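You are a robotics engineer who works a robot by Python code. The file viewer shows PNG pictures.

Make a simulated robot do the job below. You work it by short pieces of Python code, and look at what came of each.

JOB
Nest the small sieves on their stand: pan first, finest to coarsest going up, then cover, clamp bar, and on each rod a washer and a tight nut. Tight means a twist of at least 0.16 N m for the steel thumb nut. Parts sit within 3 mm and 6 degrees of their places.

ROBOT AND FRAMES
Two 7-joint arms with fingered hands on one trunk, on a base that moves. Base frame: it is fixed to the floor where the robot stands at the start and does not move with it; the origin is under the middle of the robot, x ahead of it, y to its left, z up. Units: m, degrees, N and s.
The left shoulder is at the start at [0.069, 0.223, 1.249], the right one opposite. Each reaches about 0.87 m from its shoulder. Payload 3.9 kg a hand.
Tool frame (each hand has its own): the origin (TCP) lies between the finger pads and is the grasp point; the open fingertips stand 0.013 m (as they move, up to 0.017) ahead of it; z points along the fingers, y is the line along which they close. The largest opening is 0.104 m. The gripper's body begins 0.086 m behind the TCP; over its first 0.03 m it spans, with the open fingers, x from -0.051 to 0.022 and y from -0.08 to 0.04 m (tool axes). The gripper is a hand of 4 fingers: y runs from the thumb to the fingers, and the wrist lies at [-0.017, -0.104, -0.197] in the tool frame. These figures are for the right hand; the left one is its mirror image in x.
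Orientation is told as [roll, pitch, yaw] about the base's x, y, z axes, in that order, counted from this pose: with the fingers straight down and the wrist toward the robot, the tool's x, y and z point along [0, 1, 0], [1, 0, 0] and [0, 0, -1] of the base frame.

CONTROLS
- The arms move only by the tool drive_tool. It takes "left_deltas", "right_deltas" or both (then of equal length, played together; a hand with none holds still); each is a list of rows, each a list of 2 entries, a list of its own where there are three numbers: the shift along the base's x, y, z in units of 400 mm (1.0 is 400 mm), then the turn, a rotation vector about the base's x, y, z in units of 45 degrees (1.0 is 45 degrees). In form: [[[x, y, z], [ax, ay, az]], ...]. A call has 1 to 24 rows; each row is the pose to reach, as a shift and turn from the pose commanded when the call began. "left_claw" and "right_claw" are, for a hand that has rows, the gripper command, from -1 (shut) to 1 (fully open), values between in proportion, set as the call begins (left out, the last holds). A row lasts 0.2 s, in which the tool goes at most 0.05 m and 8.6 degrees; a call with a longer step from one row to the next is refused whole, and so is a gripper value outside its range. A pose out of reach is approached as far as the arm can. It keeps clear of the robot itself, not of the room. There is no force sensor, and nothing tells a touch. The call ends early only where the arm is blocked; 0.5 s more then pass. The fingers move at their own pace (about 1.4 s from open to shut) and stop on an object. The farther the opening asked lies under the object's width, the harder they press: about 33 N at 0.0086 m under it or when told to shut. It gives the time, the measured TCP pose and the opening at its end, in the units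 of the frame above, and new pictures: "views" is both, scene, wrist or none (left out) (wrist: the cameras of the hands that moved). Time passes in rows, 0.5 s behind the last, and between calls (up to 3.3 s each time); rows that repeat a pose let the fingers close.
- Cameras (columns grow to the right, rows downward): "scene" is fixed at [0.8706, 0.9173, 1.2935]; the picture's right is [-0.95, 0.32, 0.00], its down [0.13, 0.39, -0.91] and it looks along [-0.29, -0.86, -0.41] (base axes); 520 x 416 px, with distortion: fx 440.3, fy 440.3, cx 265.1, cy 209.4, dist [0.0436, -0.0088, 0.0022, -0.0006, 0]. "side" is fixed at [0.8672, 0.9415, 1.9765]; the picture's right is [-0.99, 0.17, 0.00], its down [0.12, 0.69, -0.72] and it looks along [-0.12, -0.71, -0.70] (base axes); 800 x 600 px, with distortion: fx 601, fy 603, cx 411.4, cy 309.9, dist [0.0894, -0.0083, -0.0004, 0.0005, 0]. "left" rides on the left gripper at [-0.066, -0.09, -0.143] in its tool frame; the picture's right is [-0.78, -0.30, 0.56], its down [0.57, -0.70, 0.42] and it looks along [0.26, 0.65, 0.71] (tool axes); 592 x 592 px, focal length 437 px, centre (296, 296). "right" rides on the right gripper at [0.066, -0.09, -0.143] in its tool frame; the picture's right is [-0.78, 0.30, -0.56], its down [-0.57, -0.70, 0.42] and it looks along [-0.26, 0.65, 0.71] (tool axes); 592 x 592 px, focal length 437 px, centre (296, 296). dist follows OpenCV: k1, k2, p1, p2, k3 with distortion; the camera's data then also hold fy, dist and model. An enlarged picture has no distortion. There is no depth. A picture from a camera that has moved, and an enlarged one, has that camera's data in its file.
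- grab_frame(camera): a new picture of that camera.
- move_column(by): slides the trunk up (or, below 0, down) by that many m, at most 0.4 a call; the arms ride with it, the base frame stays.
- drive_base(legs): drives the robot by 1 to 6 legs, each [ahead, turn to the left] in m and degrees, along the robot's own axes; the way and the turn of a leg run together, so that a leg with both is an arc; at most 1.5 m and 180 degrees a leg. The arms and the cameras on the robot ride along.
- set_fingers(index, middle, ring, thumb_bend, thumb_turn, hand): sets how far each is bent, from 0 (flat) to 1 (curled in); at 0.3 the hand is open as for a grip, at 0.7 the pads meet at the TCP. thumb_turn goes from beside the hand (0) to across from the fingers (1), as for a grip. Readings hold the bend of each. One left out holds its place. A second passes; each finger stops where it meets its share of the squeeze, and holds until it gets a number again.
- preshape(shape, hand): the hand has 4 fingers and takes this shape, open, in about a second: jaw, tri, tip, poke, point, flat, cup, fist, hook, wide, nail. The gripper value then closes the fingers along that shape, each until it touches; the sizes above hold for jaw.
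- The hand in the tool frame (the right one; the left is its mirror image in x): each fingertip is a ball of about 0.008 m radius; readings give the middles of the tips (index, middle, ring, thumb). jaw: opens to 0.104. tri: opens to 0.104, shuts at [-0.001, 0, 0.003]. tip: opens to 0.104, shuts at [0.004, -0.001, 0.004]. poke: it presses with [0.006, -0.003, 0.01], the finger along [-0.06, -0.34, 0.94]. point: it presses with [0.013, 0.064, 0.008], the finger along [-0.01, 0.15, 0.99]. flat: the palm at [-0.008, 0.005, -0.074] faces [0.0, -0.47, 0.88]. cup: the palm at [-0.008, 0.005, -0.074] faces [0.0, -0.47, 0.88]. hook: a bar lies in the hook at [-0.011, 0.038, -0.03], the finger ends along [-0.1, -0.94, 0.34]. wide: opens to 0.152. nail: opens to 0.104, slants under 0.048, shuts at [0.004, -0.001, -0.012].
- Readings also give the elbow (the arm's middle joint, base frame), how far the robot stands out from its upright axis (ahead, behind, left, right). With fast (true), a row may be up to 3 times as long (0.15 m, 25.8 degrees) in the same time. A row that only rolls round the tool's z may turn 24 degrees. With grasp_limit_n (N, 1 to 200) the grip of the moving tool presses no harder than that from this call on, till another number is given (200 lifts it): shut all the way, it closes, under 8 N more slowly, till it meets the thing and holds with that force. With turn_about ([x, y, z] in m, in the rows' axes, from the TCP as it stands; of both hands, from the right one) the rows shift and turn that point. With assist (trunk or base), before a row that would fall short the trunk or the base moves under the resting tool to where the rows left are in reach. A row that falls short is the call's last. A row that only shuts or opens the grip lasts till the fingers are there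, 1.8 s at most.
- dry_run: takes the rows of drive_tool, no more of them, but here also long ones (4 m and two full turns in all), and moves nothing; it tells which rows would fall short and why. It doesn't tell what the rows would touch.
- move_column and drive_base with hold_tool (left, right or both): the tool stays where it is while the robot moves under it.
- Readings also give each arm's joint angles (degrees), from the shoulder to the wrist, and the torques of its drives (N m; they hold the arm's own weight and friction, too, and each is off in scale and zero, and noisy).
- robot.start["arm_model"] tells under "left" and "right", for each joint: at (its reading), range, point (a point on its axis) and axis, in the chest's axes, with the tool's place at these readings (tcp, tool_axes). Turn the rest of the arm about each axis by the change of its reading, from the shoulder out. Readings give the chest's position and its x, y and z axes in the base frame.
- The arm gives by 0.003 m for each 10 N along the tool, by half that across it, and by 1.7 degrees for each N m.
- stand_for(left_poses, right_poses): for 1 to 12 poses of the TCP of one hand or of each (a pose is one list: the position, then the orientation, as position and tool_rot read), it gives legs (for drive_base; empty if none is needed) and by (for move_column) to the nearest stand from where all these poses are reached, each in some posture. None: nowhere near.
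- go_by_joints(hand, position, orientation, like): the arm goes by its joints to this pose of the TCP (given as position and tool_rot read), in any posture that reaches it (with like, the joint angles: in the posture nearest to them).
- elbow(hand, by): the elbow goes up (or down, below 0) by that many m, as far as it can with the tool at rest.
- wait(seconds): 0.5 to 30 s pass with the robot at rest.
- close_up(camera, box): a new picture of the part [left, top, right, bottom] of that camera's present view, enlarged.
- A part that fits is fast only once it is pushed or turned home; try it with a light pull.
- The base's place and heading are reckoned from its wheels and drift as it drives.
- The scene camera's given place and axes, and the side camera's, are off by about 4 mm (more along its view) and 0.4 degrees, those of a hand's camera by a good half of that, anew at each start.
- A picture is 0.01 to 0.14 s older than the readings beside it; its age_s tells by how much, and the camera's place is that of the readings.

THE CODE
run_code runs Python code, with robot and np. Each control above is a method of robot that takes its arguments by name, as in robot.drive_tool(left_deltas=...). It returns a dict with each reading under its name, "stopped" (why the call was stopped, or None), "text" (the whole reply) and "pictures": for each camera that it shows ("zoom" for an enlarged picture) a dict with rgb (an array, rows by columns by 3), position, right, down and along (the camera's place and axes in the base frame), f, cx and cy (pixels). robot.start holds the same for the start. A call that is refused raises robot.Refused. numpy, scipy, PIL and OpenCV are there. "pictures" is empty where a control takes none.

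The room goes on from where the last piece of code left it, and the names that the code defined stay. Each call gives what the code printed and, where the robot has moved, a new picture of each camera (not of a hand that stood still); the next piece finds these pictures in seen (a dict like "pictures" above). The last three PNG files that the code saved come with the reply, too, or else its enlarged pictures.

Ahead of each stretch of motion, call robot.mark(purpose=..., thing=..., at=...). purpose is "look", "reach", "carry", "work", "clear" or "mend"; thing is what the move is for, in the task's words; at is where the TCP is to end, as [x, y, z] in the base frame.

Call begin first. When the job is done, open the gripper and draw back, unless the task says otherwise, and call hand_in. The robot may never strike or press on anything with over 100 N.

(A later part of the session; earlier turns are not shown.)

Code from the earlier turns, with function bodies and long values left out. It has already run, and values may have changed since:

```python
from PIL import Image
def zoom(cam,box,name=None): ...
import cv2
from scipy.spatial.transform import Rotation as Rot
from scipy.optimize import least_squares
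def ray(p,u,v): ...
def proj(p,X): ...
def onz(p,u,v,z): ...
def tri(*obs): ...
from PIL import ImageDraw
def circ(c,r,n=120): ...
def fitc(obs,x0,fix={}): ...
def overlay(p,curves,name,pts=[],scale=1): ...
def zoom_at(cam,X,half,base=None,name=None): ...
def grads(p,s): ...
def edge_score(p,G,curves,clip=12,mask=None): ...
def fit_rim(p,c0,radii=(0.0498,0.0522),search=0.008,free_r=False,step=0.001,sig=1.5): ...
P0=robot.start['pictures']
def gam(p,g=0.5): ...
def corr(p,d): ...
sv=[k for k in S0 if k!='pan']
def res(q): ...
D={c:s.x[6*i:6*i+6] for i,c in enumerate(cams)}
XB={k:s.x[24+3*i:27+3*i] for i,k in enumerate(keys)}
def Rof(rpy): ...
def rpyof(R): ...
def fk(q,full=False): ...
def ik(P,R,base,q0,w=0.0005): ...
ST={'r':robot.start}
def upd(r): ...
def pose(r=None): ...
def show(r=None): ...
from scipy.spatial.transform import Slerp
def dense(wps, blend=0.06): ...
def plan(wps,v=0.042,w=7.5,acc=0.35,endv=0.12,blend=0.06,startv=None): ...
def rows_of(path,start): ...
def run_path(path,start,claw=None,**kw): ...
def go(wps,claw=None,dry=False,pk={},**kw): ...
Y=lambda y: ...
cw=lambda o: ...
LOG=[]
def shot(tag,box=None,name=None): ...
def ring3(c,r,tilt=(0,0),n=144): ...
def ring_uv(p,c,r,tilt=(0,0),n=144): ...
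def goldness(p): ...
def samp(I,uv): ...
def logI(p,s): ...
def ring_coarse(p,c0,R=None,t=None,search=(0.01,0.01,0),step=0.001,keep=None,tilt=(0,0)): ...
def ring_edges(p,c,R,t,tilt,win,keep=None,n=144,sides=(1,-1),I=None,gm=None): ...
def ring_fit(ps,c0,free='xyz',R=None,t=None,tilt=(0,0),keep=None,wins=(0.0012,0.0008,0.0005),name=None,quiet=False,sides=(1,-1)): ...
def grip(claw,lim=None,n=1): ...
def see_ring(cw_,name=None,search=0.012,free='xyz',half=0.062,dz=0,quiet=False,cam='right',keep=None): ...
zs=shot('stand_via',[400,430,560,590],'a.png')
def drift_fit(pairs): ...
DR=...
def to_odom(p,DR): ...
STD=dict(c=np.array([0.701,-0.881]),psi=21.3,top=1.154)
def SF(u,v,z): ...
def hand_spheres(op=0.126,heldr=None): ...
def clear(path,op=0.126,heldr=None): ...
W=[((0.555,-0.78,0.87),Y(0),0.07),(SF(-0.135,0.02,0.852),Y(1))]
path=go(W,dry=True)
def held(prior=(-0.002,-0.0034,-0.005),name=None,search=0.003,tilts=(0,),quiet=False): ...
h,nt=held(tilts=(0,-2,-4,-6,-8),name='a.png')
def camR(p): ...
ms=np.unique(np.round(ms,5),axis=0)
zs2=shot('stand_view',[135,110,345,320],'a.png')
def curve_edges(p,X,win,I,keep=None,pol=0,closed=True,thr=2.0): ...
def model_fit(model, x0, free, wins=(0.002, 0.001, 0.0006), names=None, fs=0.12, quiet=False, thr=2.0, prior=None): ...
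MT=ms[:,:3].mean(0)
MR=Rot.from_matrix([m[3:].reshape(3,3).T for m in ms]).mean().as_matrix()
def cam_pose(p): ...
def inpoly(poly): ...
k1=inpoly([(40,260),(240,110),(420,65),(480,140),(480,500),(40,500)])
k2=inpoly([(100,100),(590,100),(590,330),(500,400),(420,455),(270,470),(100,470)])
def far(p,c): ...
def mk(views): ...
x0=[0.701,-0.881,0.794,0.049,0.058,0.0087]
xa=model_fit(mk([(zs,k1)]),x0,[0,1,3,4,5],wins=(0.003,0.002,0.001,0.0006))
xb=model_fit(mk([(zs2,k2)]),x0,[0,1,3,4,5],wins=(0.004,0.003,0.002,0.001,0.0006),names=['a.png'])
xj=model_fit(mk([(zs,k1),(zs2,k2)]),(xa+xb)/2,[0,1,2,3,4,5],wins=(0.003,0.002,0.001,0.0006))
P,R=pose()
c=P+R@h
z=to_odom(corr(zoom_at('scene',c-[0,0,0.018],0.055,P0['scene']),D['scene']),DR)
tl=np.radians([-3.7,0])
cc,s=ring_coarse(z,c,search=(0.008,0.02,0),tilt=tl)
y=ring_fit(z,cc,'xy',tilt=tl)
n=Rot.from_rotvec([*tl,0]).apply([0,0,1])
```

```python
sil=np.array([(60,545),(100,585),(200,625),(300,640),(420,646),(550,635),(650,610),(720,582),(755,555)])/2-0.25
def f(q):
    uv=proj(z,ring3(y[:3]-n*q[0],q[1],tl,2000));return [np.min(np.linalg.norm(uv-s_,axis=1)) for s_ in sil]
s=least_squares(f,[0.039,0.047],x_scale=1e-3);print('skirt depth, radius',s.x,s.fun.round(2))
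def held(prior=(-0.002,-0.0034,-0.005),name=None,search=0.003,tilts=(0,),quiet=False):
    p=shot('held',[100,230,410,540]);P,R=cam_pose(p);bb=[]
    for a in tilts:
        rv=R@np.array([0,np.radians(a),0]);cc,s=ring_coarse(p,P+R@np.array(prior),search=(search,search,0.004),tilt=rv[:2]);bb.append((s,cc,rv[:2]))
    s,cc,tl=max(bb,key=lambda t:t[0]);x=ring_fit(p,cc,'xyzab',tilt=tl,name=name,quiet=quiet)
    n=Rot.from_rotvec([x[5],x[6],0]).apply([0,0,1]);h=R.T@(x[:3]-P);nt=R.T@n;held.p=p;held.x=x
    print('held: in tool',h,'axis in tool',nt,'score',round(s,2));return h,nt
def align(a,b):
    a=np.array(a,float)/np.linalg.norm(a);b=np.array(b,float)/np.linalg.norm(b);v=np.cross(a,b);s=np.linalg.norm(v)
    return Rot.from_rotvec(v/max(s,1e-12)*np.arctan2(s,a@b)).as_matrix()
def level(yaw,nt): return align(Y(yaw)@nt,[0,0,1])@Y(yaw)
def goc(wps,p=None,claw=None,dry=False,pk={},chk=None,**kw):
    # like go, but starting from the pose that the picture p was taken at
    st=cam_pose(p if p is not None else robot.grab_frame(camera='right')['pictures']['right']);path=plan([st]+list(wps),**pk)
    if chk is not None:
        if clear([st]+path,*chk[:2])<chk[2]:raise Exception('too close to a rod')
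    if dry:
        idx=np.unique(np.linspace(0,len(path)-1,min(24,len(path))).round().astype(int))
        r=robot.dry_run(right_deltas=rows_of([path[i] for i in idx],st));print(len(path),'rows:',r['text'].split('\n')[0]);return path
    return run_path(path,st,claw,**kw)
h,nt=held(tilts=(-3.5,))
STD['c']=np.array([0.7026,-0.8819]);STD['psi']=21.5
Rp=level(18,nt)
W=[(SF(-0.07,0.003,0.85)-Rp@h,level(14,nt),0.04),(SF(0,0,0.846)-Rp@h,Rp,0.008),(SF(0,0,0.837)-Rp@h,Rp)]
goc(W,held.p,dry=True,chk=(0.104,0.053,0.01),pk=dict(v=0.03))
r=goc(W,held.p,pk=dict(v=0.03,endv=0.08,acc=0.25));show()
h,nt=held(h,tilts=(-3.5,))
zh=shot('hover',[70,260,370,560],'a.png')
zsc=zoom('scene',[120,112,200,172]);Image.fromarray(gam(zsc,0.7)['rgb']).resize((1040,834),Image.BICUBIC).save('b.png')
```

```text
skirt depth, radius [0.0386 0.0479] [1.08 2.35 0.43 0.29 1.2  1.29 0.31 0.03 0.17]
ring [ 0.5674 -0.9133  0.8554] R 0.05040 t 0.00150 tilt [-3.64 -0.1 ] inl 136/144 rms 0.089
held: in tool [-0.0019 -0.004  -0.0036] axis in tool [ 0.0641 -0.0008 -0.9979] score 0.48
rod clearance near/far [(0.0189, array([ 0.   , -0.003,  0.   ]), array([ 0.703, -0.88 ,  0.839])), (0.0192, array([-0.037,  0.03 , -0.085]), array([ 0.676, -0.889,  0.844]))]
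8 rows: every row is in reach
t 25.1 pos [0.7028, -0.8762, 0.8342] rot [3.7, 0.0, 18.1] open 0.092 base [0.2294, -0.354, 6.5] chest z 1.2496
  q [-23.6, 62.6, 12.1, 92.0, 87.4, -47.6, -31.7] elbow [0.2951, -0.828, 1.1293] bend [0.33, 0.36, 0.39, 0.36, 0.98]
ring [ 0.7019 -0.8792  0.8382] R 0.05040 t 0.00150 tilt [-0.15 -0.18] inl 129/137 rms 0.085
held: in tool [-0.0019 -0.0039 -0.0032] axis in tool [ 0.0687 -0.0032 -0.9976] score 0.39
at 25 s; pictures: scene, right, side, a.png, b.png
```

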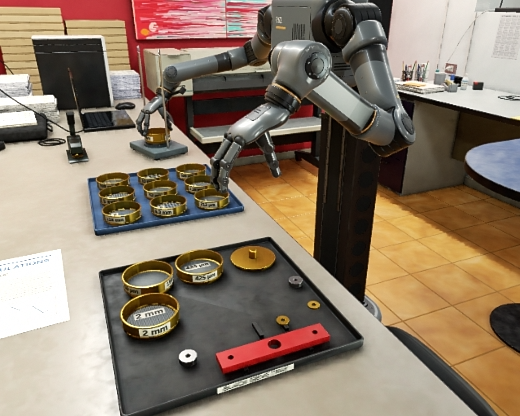

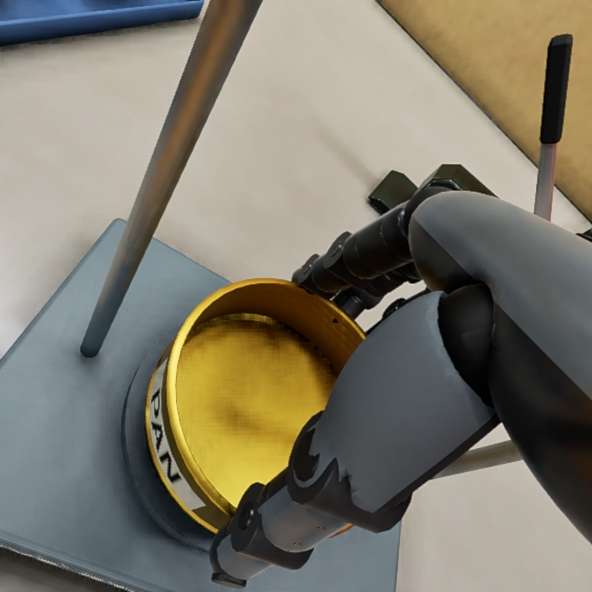

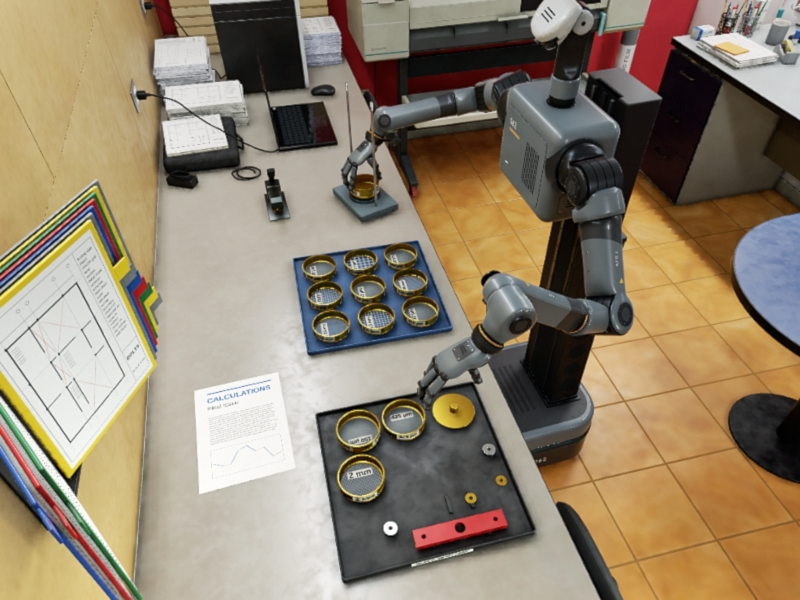

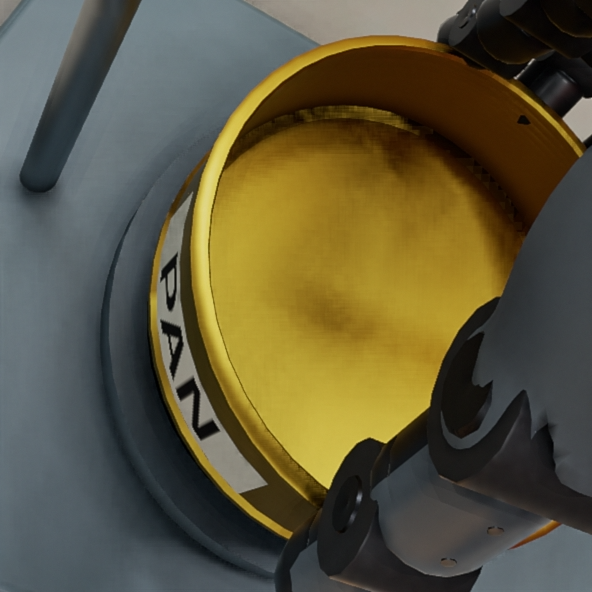

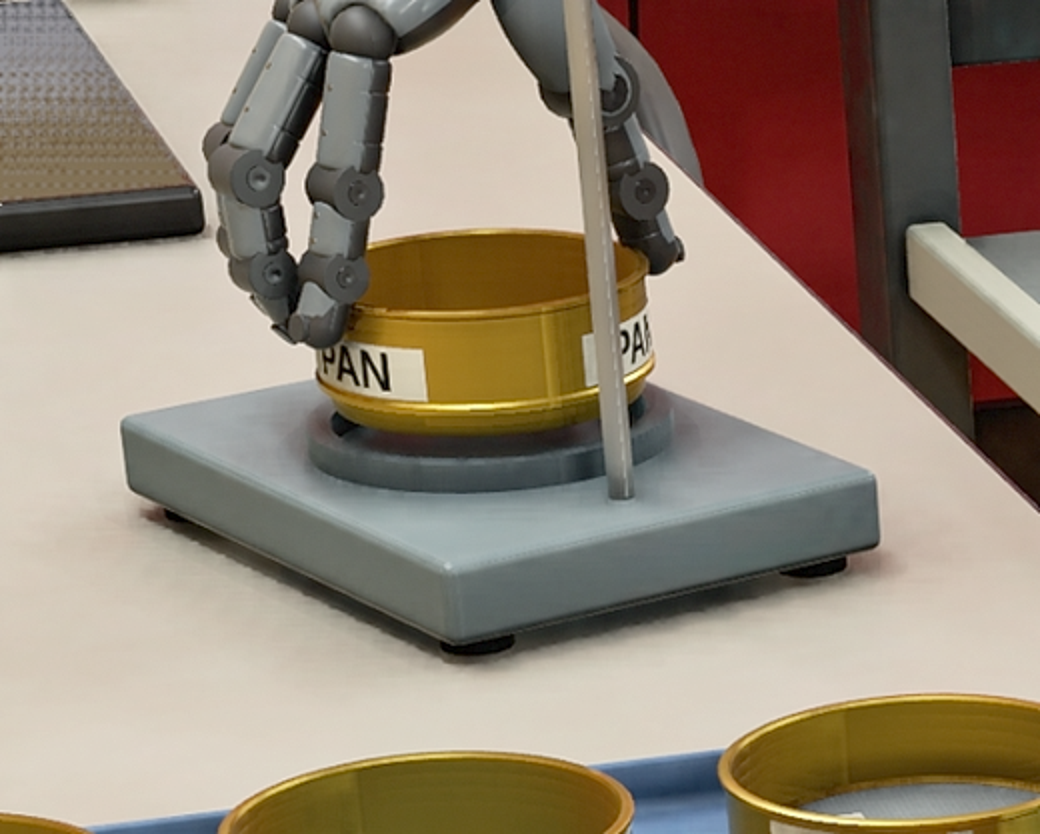

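```python
zh2=shot('hover2',[70,320,300,550]);
k3=inpoly([(60,60),(215,20),(170,200),(180,330),(240,450),(345,560),(330,590),(60,590)])
def model(x):return [(zh2,ring3(x[:3],x[3],n=240),k3,True)]
for zt in (0.792,0.7935):
  for ro in (0.0566,):
    xr=model_fit(model,[0.7026,-0.8815,zt,ro],[0,1],wins=(0.002,0.0012,0.0006),names=['a.png'],thr=0.5)
xr2=model_fit(model,xr,[0,1,2],wins=(0.001,0.0006),thr=0.5)
print('near foot',onz(zh,38,174,0.7847))
print('pan',held.x[:3],cam_pose(zh2)[0],ST['r']['right_position'])
zsd=zoom('side',[335,160,405,215],'b.png')
```

```text
fit [ 0.7035 -0.879   0.792   0.0566] inl 61/62 rms 0.070
fit [ 0.7031 -0.879   0.7935  0.0566] inl 60/62 rms 0.091
fit [ 0.7037 -0.879   0.7909  0.0566] inl 63/63 rms 0.058
near foot [ 0.6734 -0.806   0.7847]
pan [ 0.7019 -0.8792  0.8382] [ 0.7049 -0.876   0.8351] [0.7028, -0.8762, 0.8342]
at 25 s; pictures: a.png, b.png
```

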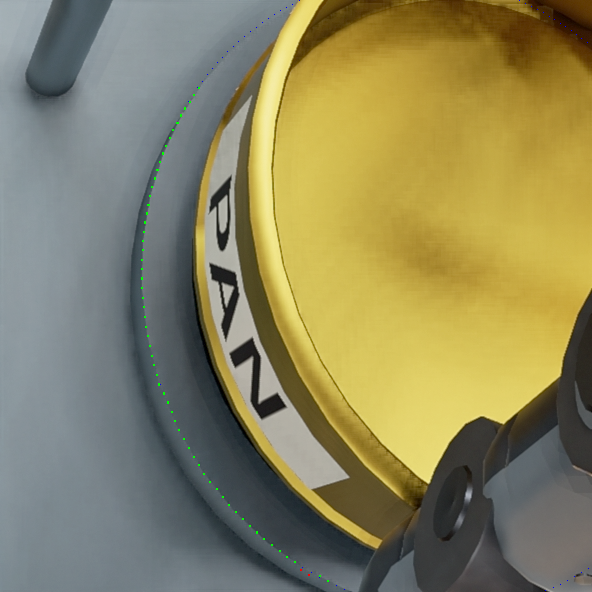

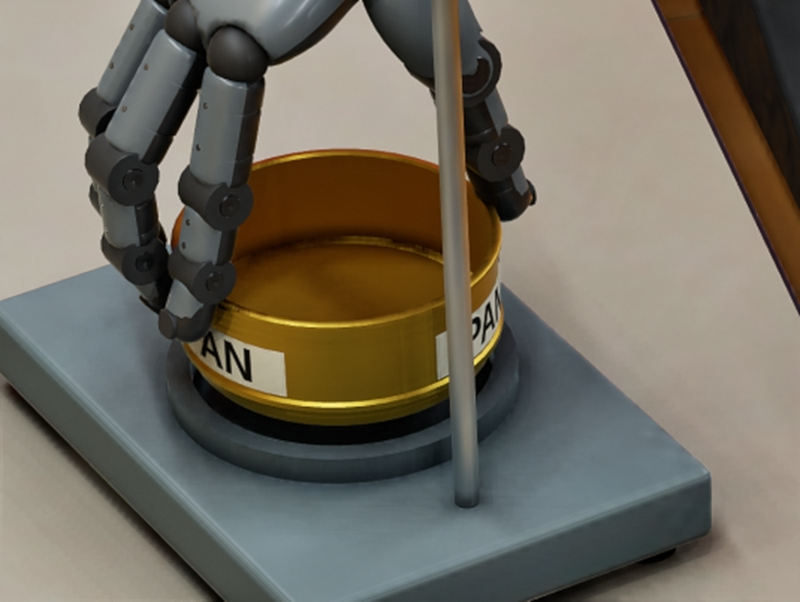

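```python
zsc=zoom('scene',[122,112,196,170]);zsd=zoom('side',[335,160,405,215])
for cam,z in (('scene',zsc),('side',zsd)):
    z=to_odom(corr(z,D[cam]),DR);z['rgb']=z['rgb'].copy()
    cc,s=ring_coarse(z,held.x[:3],search=(0.008,0.02,0));y=ring_fit(z,cc,'xy',wins=(0.0015,0.001))
    c=y[:3]
    near=lambda uv,X:(((X[:,:2]-c[:2])@(z['position'][:2]-c[:2])/np.linalg.norm(z['position'][:2]-c[:2]))>-0.005)
    def m1(x):return [(z,ring3(x[:3],0.0566,n=200),near,True),(z,ring3(x[:3]-[0,0,0.009],0.0566,n=200),near,True)]
    G=grads(z,2);bb=[]
    for dx in np.arange(-0.004,0.0041,0.001):
        for dy in np.arange(-0.012,0.012,0.001):
            q=np.array([c[0]+dx,c[1]+dy,0.7925]);X1=ring3(q,0.0566);k=near(None,X1)
            bb.append((edge_score(z,G,[X1[k],X1[k]-[0,0,0.009]],clip=3),q))
    q=max(bb,key=lambda t:t[0])[1]
    xr_=model_fit(m1,q,[0,1],wins=(0.002,0.0015),names=['a.png' if cam=='scene' else 'b.png'],thr=0.7,fs=0.2)
    d=xr_[:2]-c[:2];los=(c[:2]-z['position'][:2]);los/=np.linalg.norm(los)
    print(cam,'ring - pan',d,'lateral',d@np.array([-los[1],los[0]]),'along',d@los)
```

```text
ring [ 0.6971 -0.8921  0.8382] R 0.05040 t 0.00150 tilt [0. 0.] inl 78/181 rms 0.115
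fit [ 0.6964 -0.8952  0.7925] inl 140/200 rms 0.184
scene ring - pan [-0.0007 -0.0031] lateral -0.00033879415581643214 along 0.0031269868951927103
ring [ 0.6978 -0.8857  0.8382] R 0.05040 t 0.00150 tilt [0. 0.] inl 62/163 rms 0.105
fit [ 0.6978 -0.8872  0.7925] inl 159/206 rms 0.145
side ring - pan [ 0.     -0.0016] lateral 0.00020594656208560168 along 0.0015827823697500186
at 25 s; pictures: a.png, b.png
```

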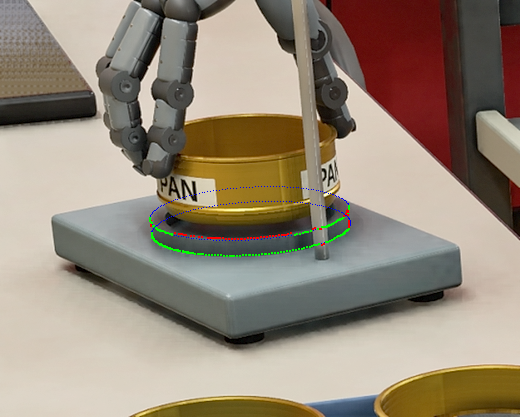

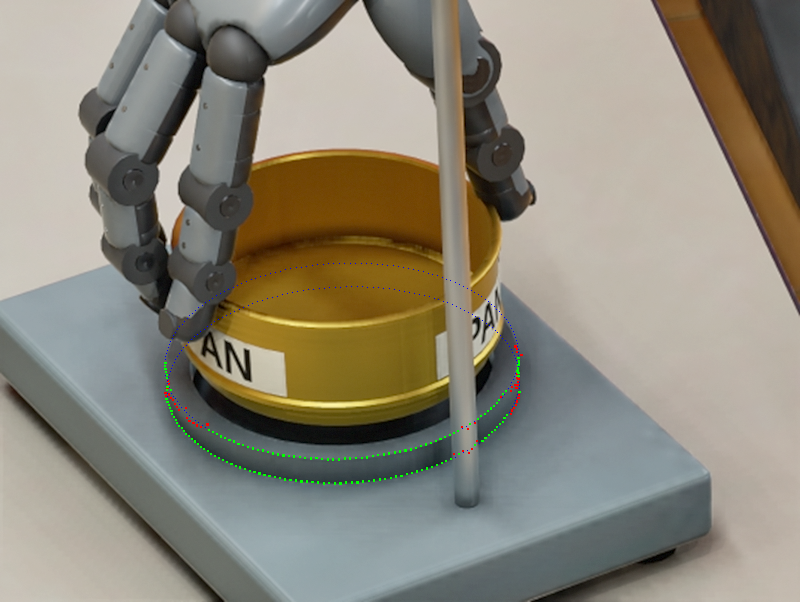

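```python
def rel(steps,claw=None,**kw):
    rows=[[list(map(float,np.array(s[:3])/0.4)),list(map(float,np.array(s[3:6] if len(s)>3 else [0,0,0])/45))] for s in steps]
    if claw is not None:kw['right_claw']=float(claw)
    return upd(robot.drive_tool(right_deltas=rows,**kw))
print(ST['r']['right_joint torques'])
r=rel([(0.0006,0,-0.002),(0.0007,0,-0.006),(0.0007,0,-0.010),(0.0007,0,-0.0135),(0.0007,0,-0.0152)]);show();print(r['right_joint torques'])
h2,nt2=held(h,tilts=(-3.5,))
zh=shot('seated',[70,260,370,560],'a.png')
zsc=zoom('scene',[122,112,196,170]);Image.fromarray(gam(zsc,0.7)['rgb']).resize((1040,834),Image.BICUBIC).save('b.png')
```

```text
[4.35, 14.25, 10.39, 3.8, -0.45, 0.71, -0.03]
t 26.6 pos [0.7045, -0.8772, 0.821] rot [3.7, 0.0, 18.1] open 0.092 base [0.2294, -0.354, 6.6] chest z 1.2497
  q [-22.2, 61.4, 10.5, 90.0, 87.2, -46.9, -33.4] elbow [0.2986, -0.825, 1.1264] bend [0.33, 0.36, 0.39, 0.36, 0.98]
[1.96, 14.61, 8.27, 1.75, -1.12, 0.14, -0.16]
ring [ 0.7029 -0.88    0.825 ] R 0.05040 t 0.00150 tilt [-0.26 -0.17] inl 134/145 rms 0.091
held: in tool [-0.0018 -0.0037 -0.0032] axis in tool [ 0.0684 -0.0021 -0.9977] score 0.41
at 27 s; pictures: scene, right, side, a.png, b.png
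```

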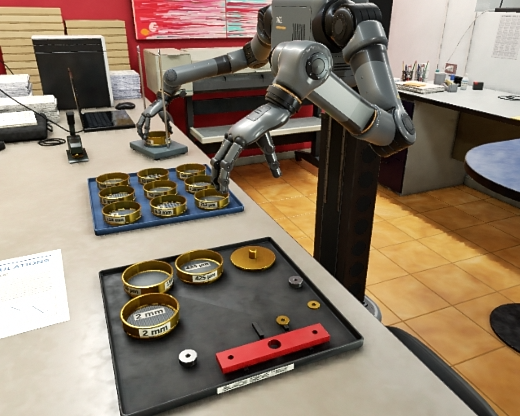

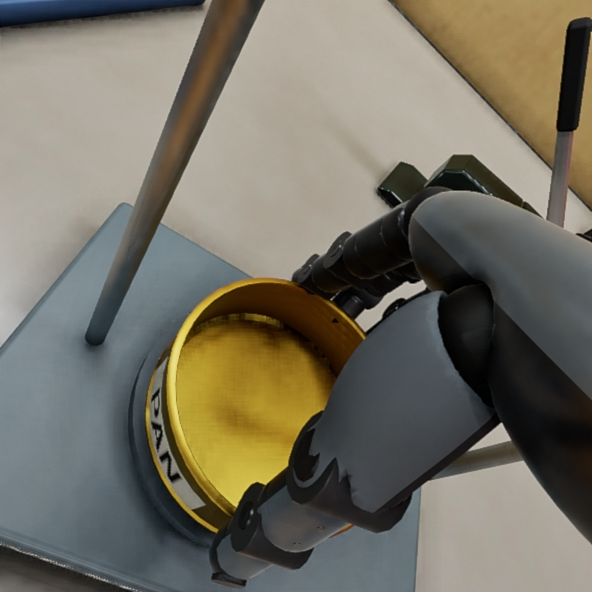

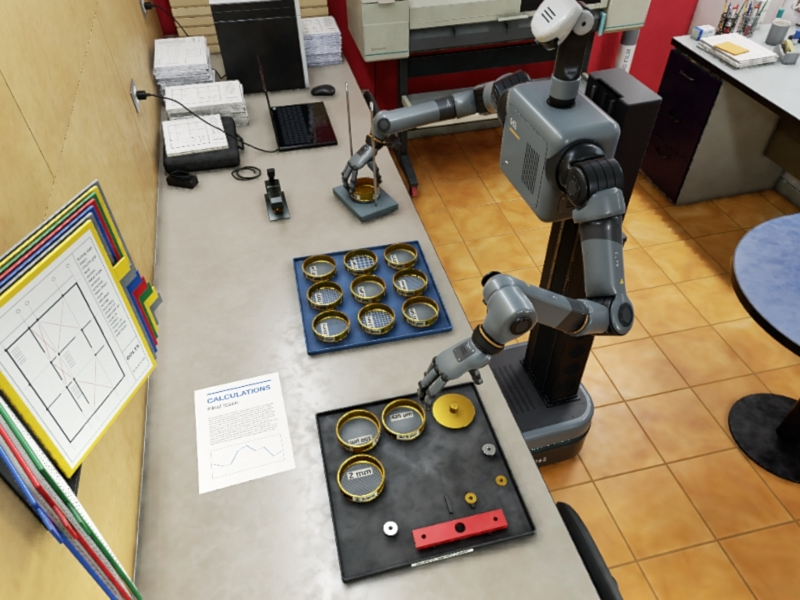

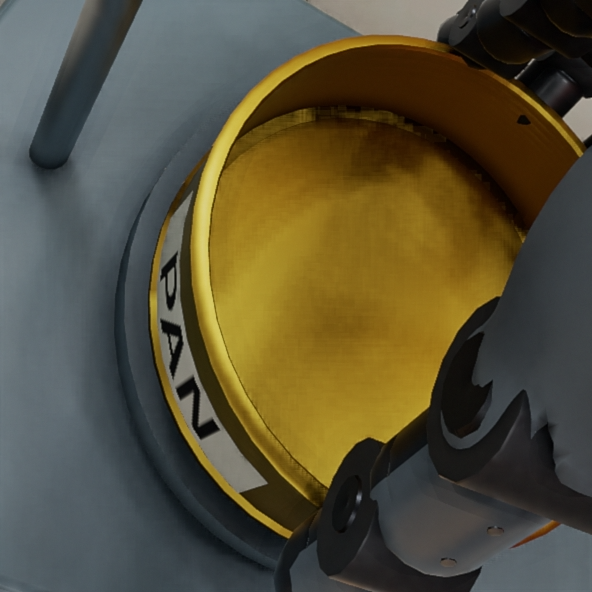

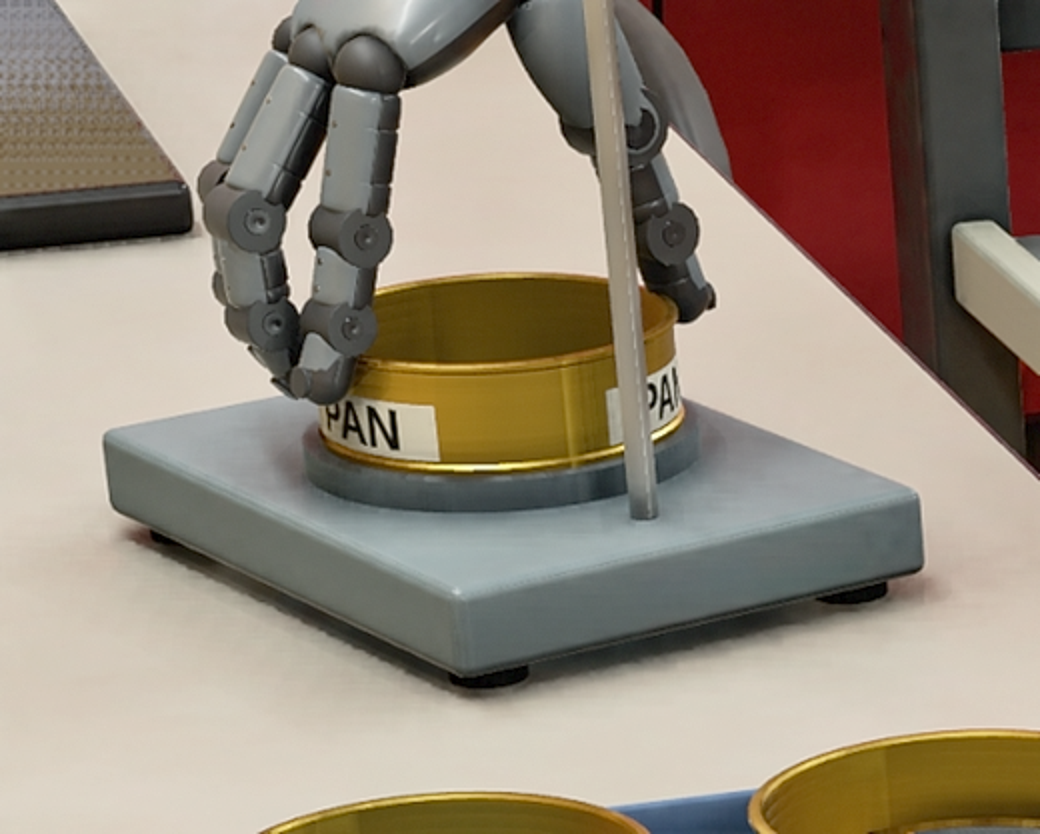

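```python
HG=np.array([-0.002,-0.003,-0.004])
LEFT={k:XB[k].copy() for k in sv}   # sieves still on the trays, in the start's frame
W2O=lambda X:DR[0]@np.array(X)+DR[1]
def yaw_clear(k,yaw,op=0.122):
    y=op/2+0.008;T=np.array([(0.013,y,0.010),(-0.011,y,0.010),(-0.036,y,0.010),(0,-y,0.011)])
    R=Y(yaw);c=W2O(LEFT[k])-R@HG;pts=np.c_[T[:,:2],np.zeros(4)]@R.T+c
    return min([np.min(np.linalg.norm(pts[:,:2]-W2O(v)[:2],axis=1)-T[:,2]-0.052) for kk,v in LEFT.items() if kk!=k]+[1])
print([(y,round(yaw_clear('63',y),4)) for y in range(-50,70,5)])
def retreat_wps(z):
    return [(SF(0,0,z+0.036),Y(STD['psi']-3),0.015),(SF(-0.125,0.005,z+0.05),Y(STD['psi']-10),0.05),(SF(-0.135,0.12,max(z+0.04,0.875)),Y(5),0.06)]
c63=W2O(XB['63'])-[0,0,0.003]
for yaw in (-35,55):
    Wp=retreat_wps(0.821)+[(c63-Y(yaw)@HG+[0,0,0.045],Y(yaw))]
    goc(Wp,dry=True,chk=(0.124,None,0.0))
    q,e,el=ik(*Wp[-1][:2],(0.229,-0.354,6.5,1.249),np.array(ST['r']['right_joint angles']));print(q.round(),el)
```

```text
[(-50, np.float64(-0.0065)), (-45, np.float64(-0.0025)), (-40, np.float64(0.0025)), (-35, np.float64(0.007)), (-30, np.float64(0.0022)), (-25, np.float64(-0.0018)), (-20, np.float64(-0.0049)), (-15, np.float64(-0.0069)), (-10, np.float64(-0.0077)), (-5, np.float64(-0.0071)), (0, np.float64(-0.0053)), (5, np.float64(-0.0062)), (10, np.float64(-0.0067)), (15, np.float64(-0.009)), (20, np.float64(-0.012)), (25, np.float64(-0.0136)), (30, np.float64(-0.0135)), (35, np.float64(-0.0119)), (40, np.float64(-0.0089)), (45, np.float64(-0.0047)), (50, np.float64(0.0004)), (55, np.float64(0.0062)), (60, np.float64(0.0027)), (65, np.float64(-0.0014))]
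rod clearance near/far [(0.019, array([-0.037,  0.074, -0.045]), array([ 0.569, -0.754,  0.868])), (0.019, array([-0.037,  0.074, -0.045]), array([ 0.638, -0.903,  0.865]))]
20 rows: every row is in reach
[ 11.   6. -38.  94. -25. -93.  80.] [ 0.404  -0.5689  0.9689]
rod clearance near/far [(0.0207, array([-0.037,  0.074, -0.045]), array([ 0.561, -0.77 ,  0.869])), (0.0192, array([-0.037,  0.072, -0.018]), array([ 0.643, -0.902,  0.864]))]
21 rows: every row is in reach
[ 11.  29. -31. 108.  37. -63. -10.] [ 0.4192 -0.6802  0.9978]
at 27 s; pictures: scene, side
```

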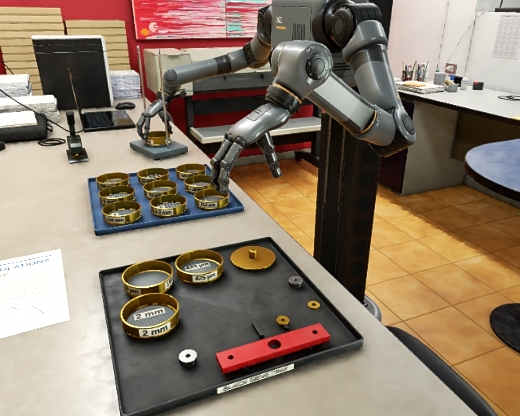

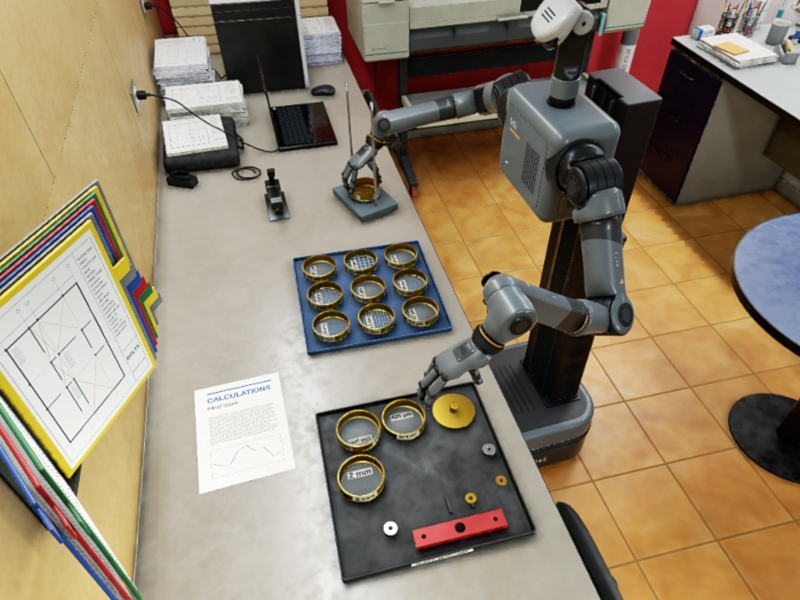

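```python
OPN=0.123
def retreat_wps(z):
    return [(SF(0,0,z+0.038),Y(STD['psi']-3),0.015),(SF(-0.14,0.005,z+0.05),Y(STD['psi']-6),0.06),(SF(-0.145,0.13,max(z+0.03,0.875)),Y(15),0.07)]
def now(): return cam_pose(robot.grab_frame(camera='right')['pictures']['right'])
def release_and(wps,thing,nxt,at,claw=None):
    st=now();path=plan([st]+wps,startv=0.25,v=0.046)
    if clear([st]+path,OPN,None)<0.012:raise Exception('rod')
    robot.mark(purpose='clear',thing=thing,at=list(map(float,wps[1][0])))
    grip(cw(OPN) if claw is None else claw)
    robot.mark(purpose='reach',thing=nxt,at=list(map(float,at)))
    return run_path(path,st)
g=c63-Y(55)@HG
r=release_and(retreat_wps(0.821)+[(g+[0,0,0.045],Y(55))],'pan','63 µm sieve',g);show()
x=see_ring(c63,name='a.png',search=0.006,dz=0.003);print(x[:3]-c63)
zsc=zoom('scene',[122,112,196,170]);Image.fromarray(gam(zsc,0.7)['rgb']).resize((1040,834),Image.BICUBIC).save('b.png')
```

```text
rod clearance near/far [(0.0347, array([-0.037,  0.074, -0.045]), array([ 0.544, -0.778,  0.87 ])), (0.0214, array([-0.037,  0.074, -0.045]), array([ 0.632, -0.907,  0.865]))]
t 32.7 pos [0.7544, -0.3974, 0.8215] rot [0.0, 0.0, 54.8] open 0.1235 base [0.2294, -0.354, 6.5] chest z 1.2497
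  q [7.1, 22.7, -26.4, 107.5, 33.8, -66.5, -15.8] elbow [0.3978, -0.6557, 0.981] bend [0.25, 0.25, 0.24, 0.0, 0.97]
ring [ 0.7575 -0.3992  0.7873] R 0.05040 t 0.00150 tilt [0. 0.] inl 176/187 rms 0.079
[-0.001  -0.0012  0.0008]
at 33 s; pictures: scene, right, side, a.png, b.png
```

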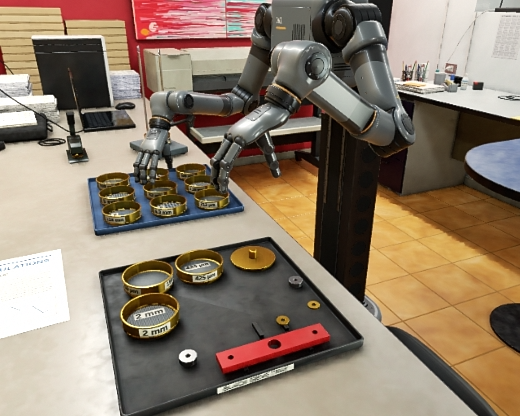

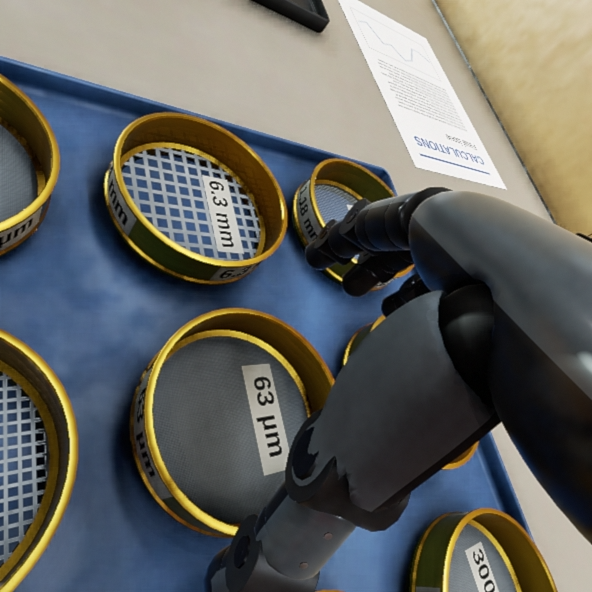

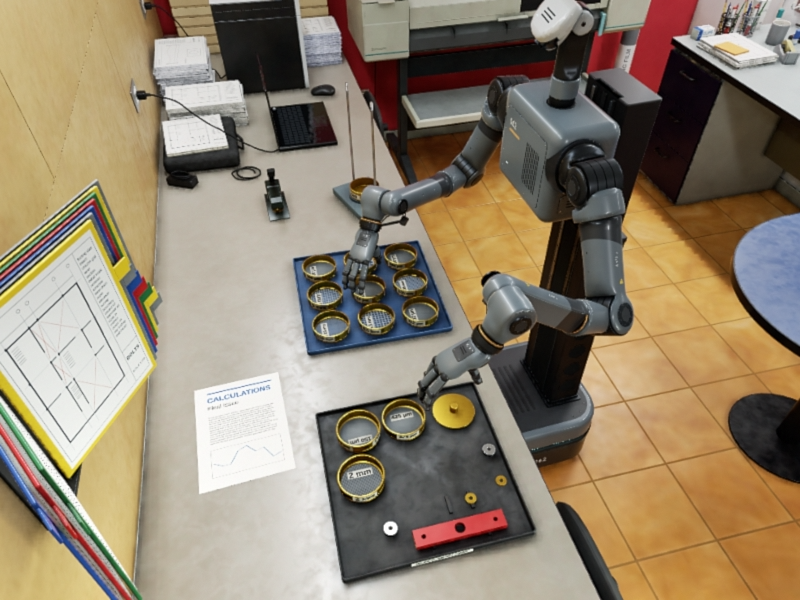

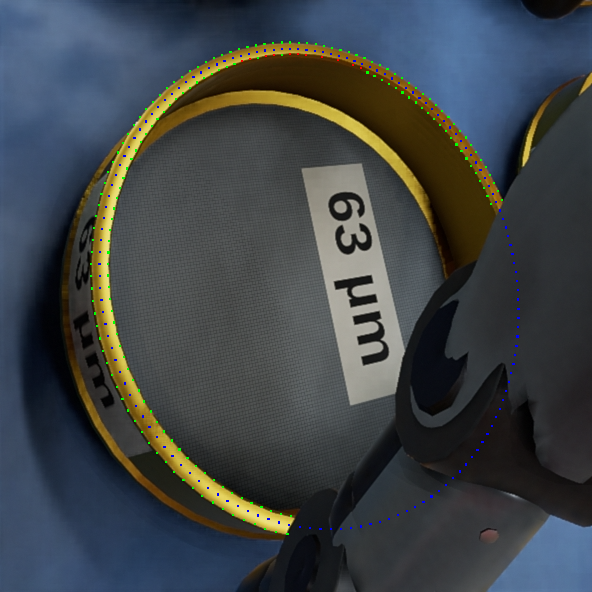

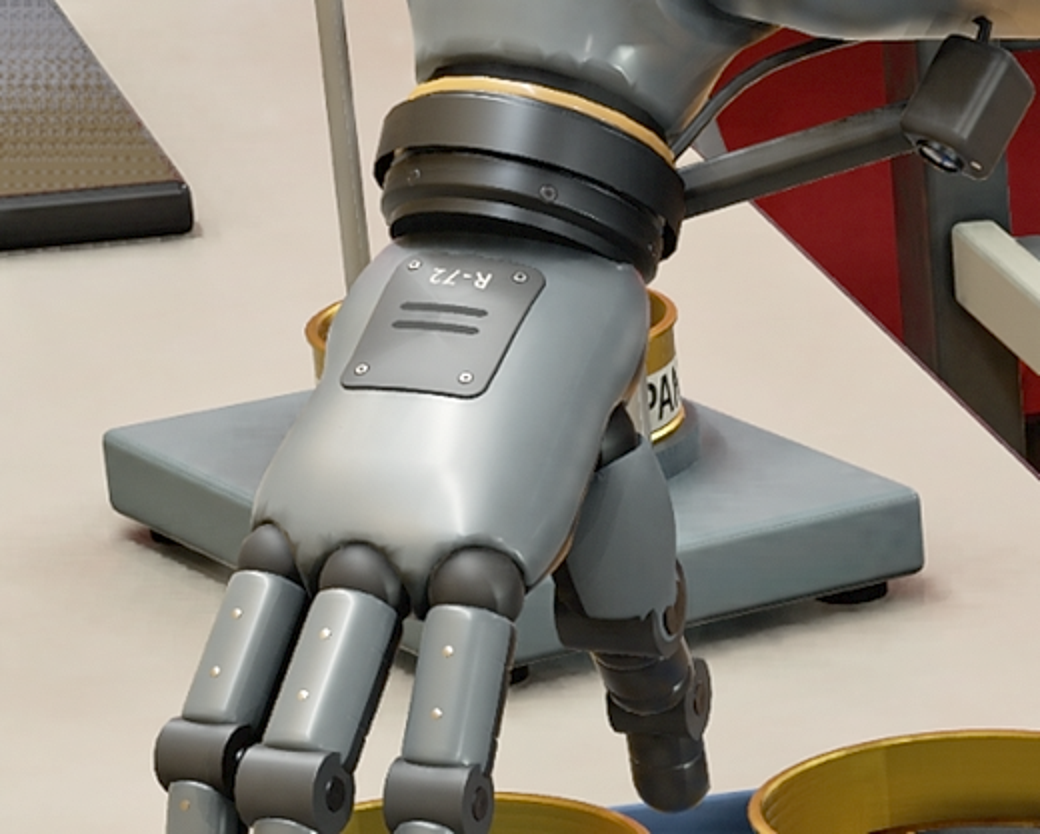

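```python
r0=robot.dry_run(right_deltas=[[[0,0,0],[0,0,0]]]);print({k:v for k,v in r0.items() if k!='pictures'})
P,R=pose();print(np.array(ST['r']['right_fingertips'])@R.T+P)
print('reading',P,'cam',cam_pose(see_ring.p)[0],rpyof(cam_pose(see_ring.p)[1]),'goal',g+[0,0,0.045])
for i in range(3):
    p=robot.grab_frame(camera='right')['pictures']['right'];print(cam_pose(p)[0],p['age_s'])
```

```text
{'stopped': None, 'text': 'every row is in reach\nright fingertips at the last pose, as now bent (base frame): [[0.784, -0.332, 0.827], [0.805, -0.345, 0.826], [0.825, -0.36, 0.829], [0.716, -0.453, 0.828]]', 'every row is in reach': '', 'right fingertips at the last pose, as now bent (base frame)': [[0.784, -0.332, 0.827], [0.805, -0.345, 0.826], [0.825, -0.36, 0.829], [0.716, -0.453, 0.828]]}
[[ 0.7835 -0.3343  0.825 ]
 [ 0.8031 -0.3473  0.8239]
 [ 0.8237 -0.3615  0.8257]
 [ 0.7147 -0.4549  0.8251]]
reading [ 0.7544 -0.3974  0.8215] cam [ 0.7548 -0.3966  0.8218] [ 0.1184 -0.0338 54.8154] goal [ 0.7586 -0.3945  0.8275]
[ 0.7548 -0.3966  0.8218] 0.136
[ 0.7548 -0.3966  0.8218] 0.136
[ 0.7548 -0.3966  0.8218] 0.136
at 33 s; pictures: scene, side
```

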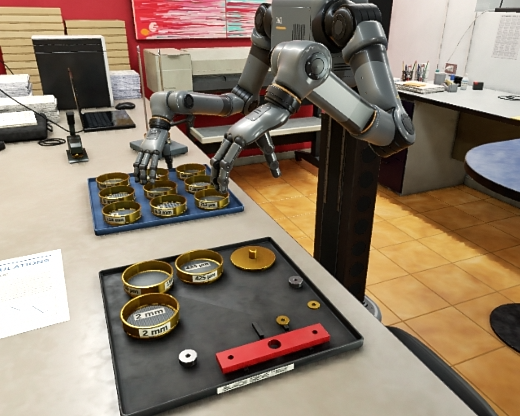

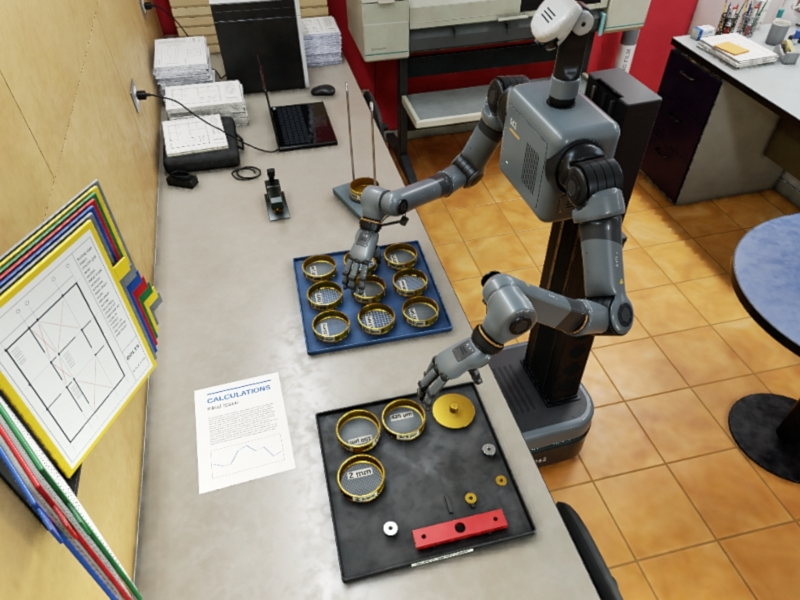

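```python
def cmd():
    T=np.array(robot.dry_run(right_deltas=[[[0,0,0],[0,0,0]]])['right fingertips at the last pose, as now bent (base frame)'])
    L=np.array(ST['r']['right_fingertips']);R=Rot.from_matrix([now()[1],pose()[1]]).mean().as_matrix()
    return (T-L@R.T).mean(0),R
def gom(wps,claw=None,pk={},chk=None,dry=False,**kw):
    st=cmd();path=plan([st]+list(wps),**pk)
    if chk is not None and clear([st]+path,*chk[:2])<chk[2]:raise Exception('too close to a rod')
    idx=np.unique(np.linspace(0,len(path)-1,min(24,len(path))).round().astype(int))
    t=robot.dry_run(right_deltas=rows_of([path[i] for i in idx],st))['text']
    if dry or not t.startswith('every row is in reach'):
        print(len(path),'rows',t)
        if dry:return path
        raise Exception('out of reach')
    return run_path(path,st,claw,**kw)
def pick(k,c,yaw):
    gom([(c-Y(yaw)@HG+[0,0,-0.0008],Y(yaw))],pk=dict(v=0.02))
    P,R=now();print('at grasp, ring in tool',R.T@(c-P))
    r=grip(-1,18);print('grip',r['right_opening'],r['right_bend'])
    LEFT.pop(k,None)
ZTOP=0.825   # rim centre of the top of the stack
def view_wp(): return (SF(-0.145,0.015,ZTOP+0.048),Y(STD['psi']-16))
pick('63',x[:3],55)
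robot.mark(purpose='carry',thing='63 µm sieve',at=list(map(float,SF(0,0,ZTOP+0.018))))
P,R=cmd()
W=[(P+[0,0,0.06],R,0.025),(SF(-0.145,0.14,0.885),Y(15),0.08),view_wp()]
r=gom(W,pk=dict(startv=0.2,v=0.046),chk=(0.104,0.053,0.025));show();print(r['right_fingertips'])
h,nt=held(HG,tilts=(0,-3),name='a.png')
xt=see_ring(SF(0,0,ZTOP),name='b.png',search=0.004,dz=0.003,keep=lambda p,uv:(proj(held.p,np.array([onz(p,u,v,ZTOP) for u,v in uv]))[:,1]<70))
```

```text
at grasp, ring in tool [-0.0011 -0.0026 -0.005 ]
grip 0.114 [0.34, 0.34, 0.39, 0.07, 0.98]
rod clearance near/far [(0.0471, array([-0.037,  0.064, -0.045]), array([ 0.538, -0.786,  0.881])), (0.0848, array([-0.037,  0.064, -0.045]), array([ 0.562, -0.921,  0.873]))]
t 39.6 pos [0.5644, -0.9214, 0.8722] rot [0.1, 0.0, 5.9] open 0.091 base [0.2293, -0.354, 6.5] chest z 1.2493
  q [-42.5, 36.7, 40.0, 111.8, 71.6, -60.3, -29.9] elbow [0.1682, -0.7548, 1.0887] bend [0.34, 0.34, 0.39, 0.36, 0.98]
[[0.0118, 0.0548, 0.0046], [-0.0109, 0.0553, 0.0032], [-0.034, 0.0483, -0.0002], [0.0009, -0.0597, 0.0014]]
ring [ 0.5628 -0.9214  0.8773] R 0.05040 t 0.00150 tilt [0.77 0.62] inl 131/147 rms 0.097
held: in tool [-0.0006 -0.0027 -0.0048] axis in tool [-0.0128  0.0092 -0.9999] score 0.49
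ring [ 0.7021 -0.8803  0.8245] R 0.05040 t 0.00150 tilt [0. 0.] inl 123/168 rms 0.092
at 40 s; pictures: scene, right, side, a.png, b.png
```

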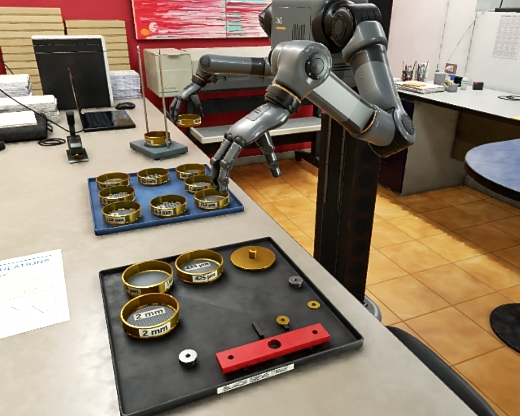

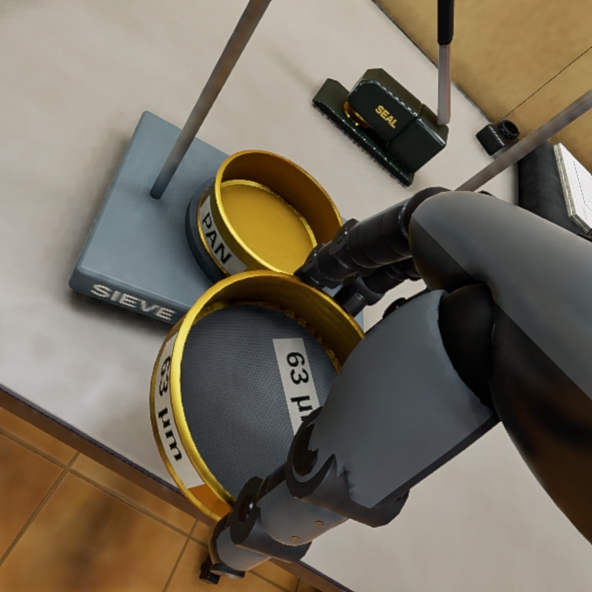

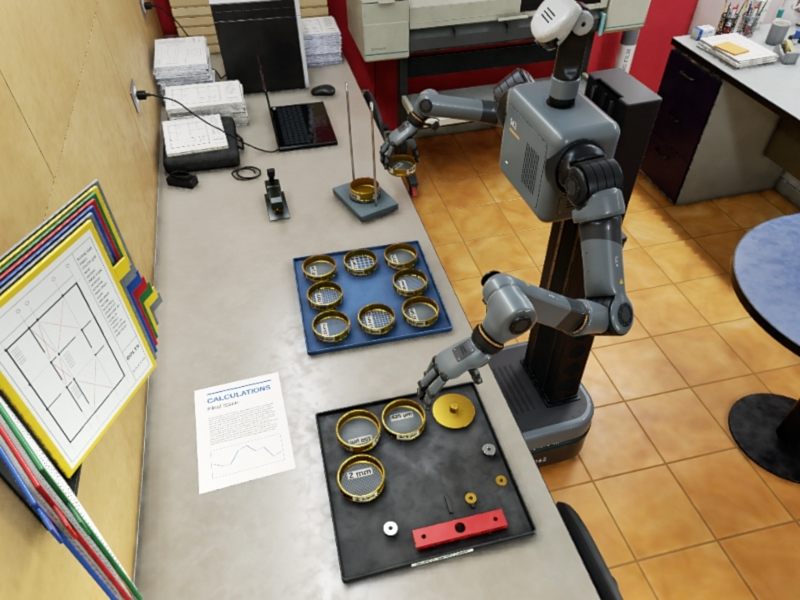

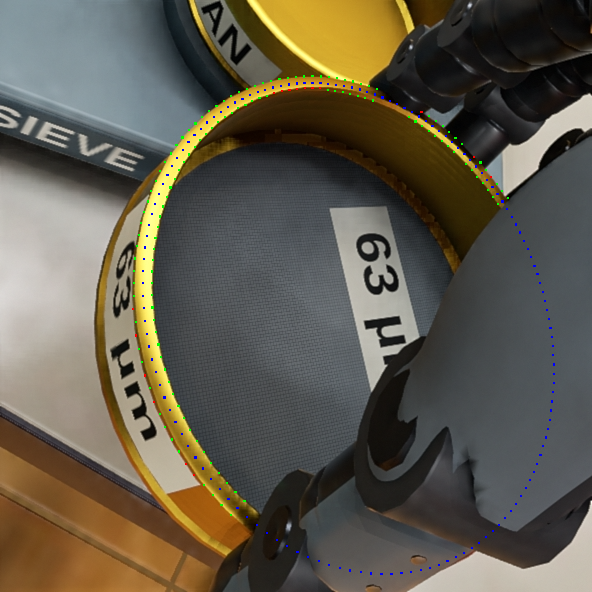

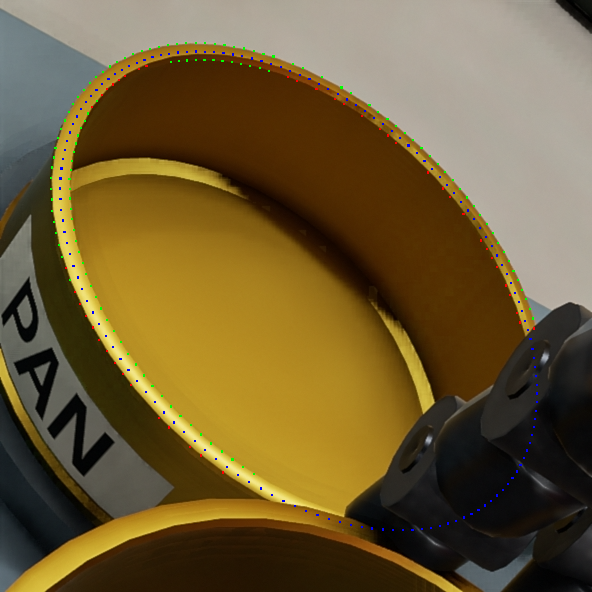

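```python
def insert_wps(zc,h,nt):
    Rp=level(STD['psi']-3,nt);Rq=level(STD['psi']-7,nt)
    return [(SF(-0.07,0.003,zc+0.012)-Rq@h,Rq,0.04),(SF(0,0,zc+0.008)-Rp@h,Rp,0.008),(SF(0,0,zc)-Rp@h,Rp)]
STD['c']=np.array([0.7025,-0.8805]);ZTOP=0.8245
r=gom(insert_wps(ZTOP+0.039,h,nt),pk=dict(v=0.036,endv=0.08,acc=0.28),chk=(0.104,0.053,0.012));show()
h,nt=held(h)
zh=shot('hover',[95,335,295,535]);Image.fromarray(gam(zh,0.6)['rgb']).save('a.png')
zsc=zoom('scene',[122,105,196,163]);Image.fromarray(gam(zsc,0.7)['rgb']).resize((1040,834),Image.BICUBIC).save('b.png')
```

```text
rod clearance near/far [(0.0204, array([ 0.   , -0.003,  0.   ]), array([ 0.702, -0.88 ,  0.863])), (0.0209, array([-0.037,  0.061, -0.009]), array([ 0.648, -0.899,  0.87 ]))]
t 41.6 pos [0.7058, -0.8785, 0.8586] rot [-0.9, -0.9, 18.3] open 0.0915 base [0.2293, -0.354, 6.5] chest z 1.2493
  q [-20.7, 47.5, 23.8, 98.2, 69.7, -60.1, -31.8] elbow [0.281, -0.7908, 1.0684] bend [0.34, 0.34, 0.39, 0.35, 0.98]
ring [ 0.7036 -0.8797  0.8626] R 0.05040 t 0.00150 tilt [ 0.16 -0.59] inl 126/147 rms 0.096
held: in tool [-0.0009 -0.0029 -0.0041] axis in tool [-0.0144  0.003  -0.9999] score 0.47
at 42 s; pictures: scene, right, side, a.png, b.png
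```

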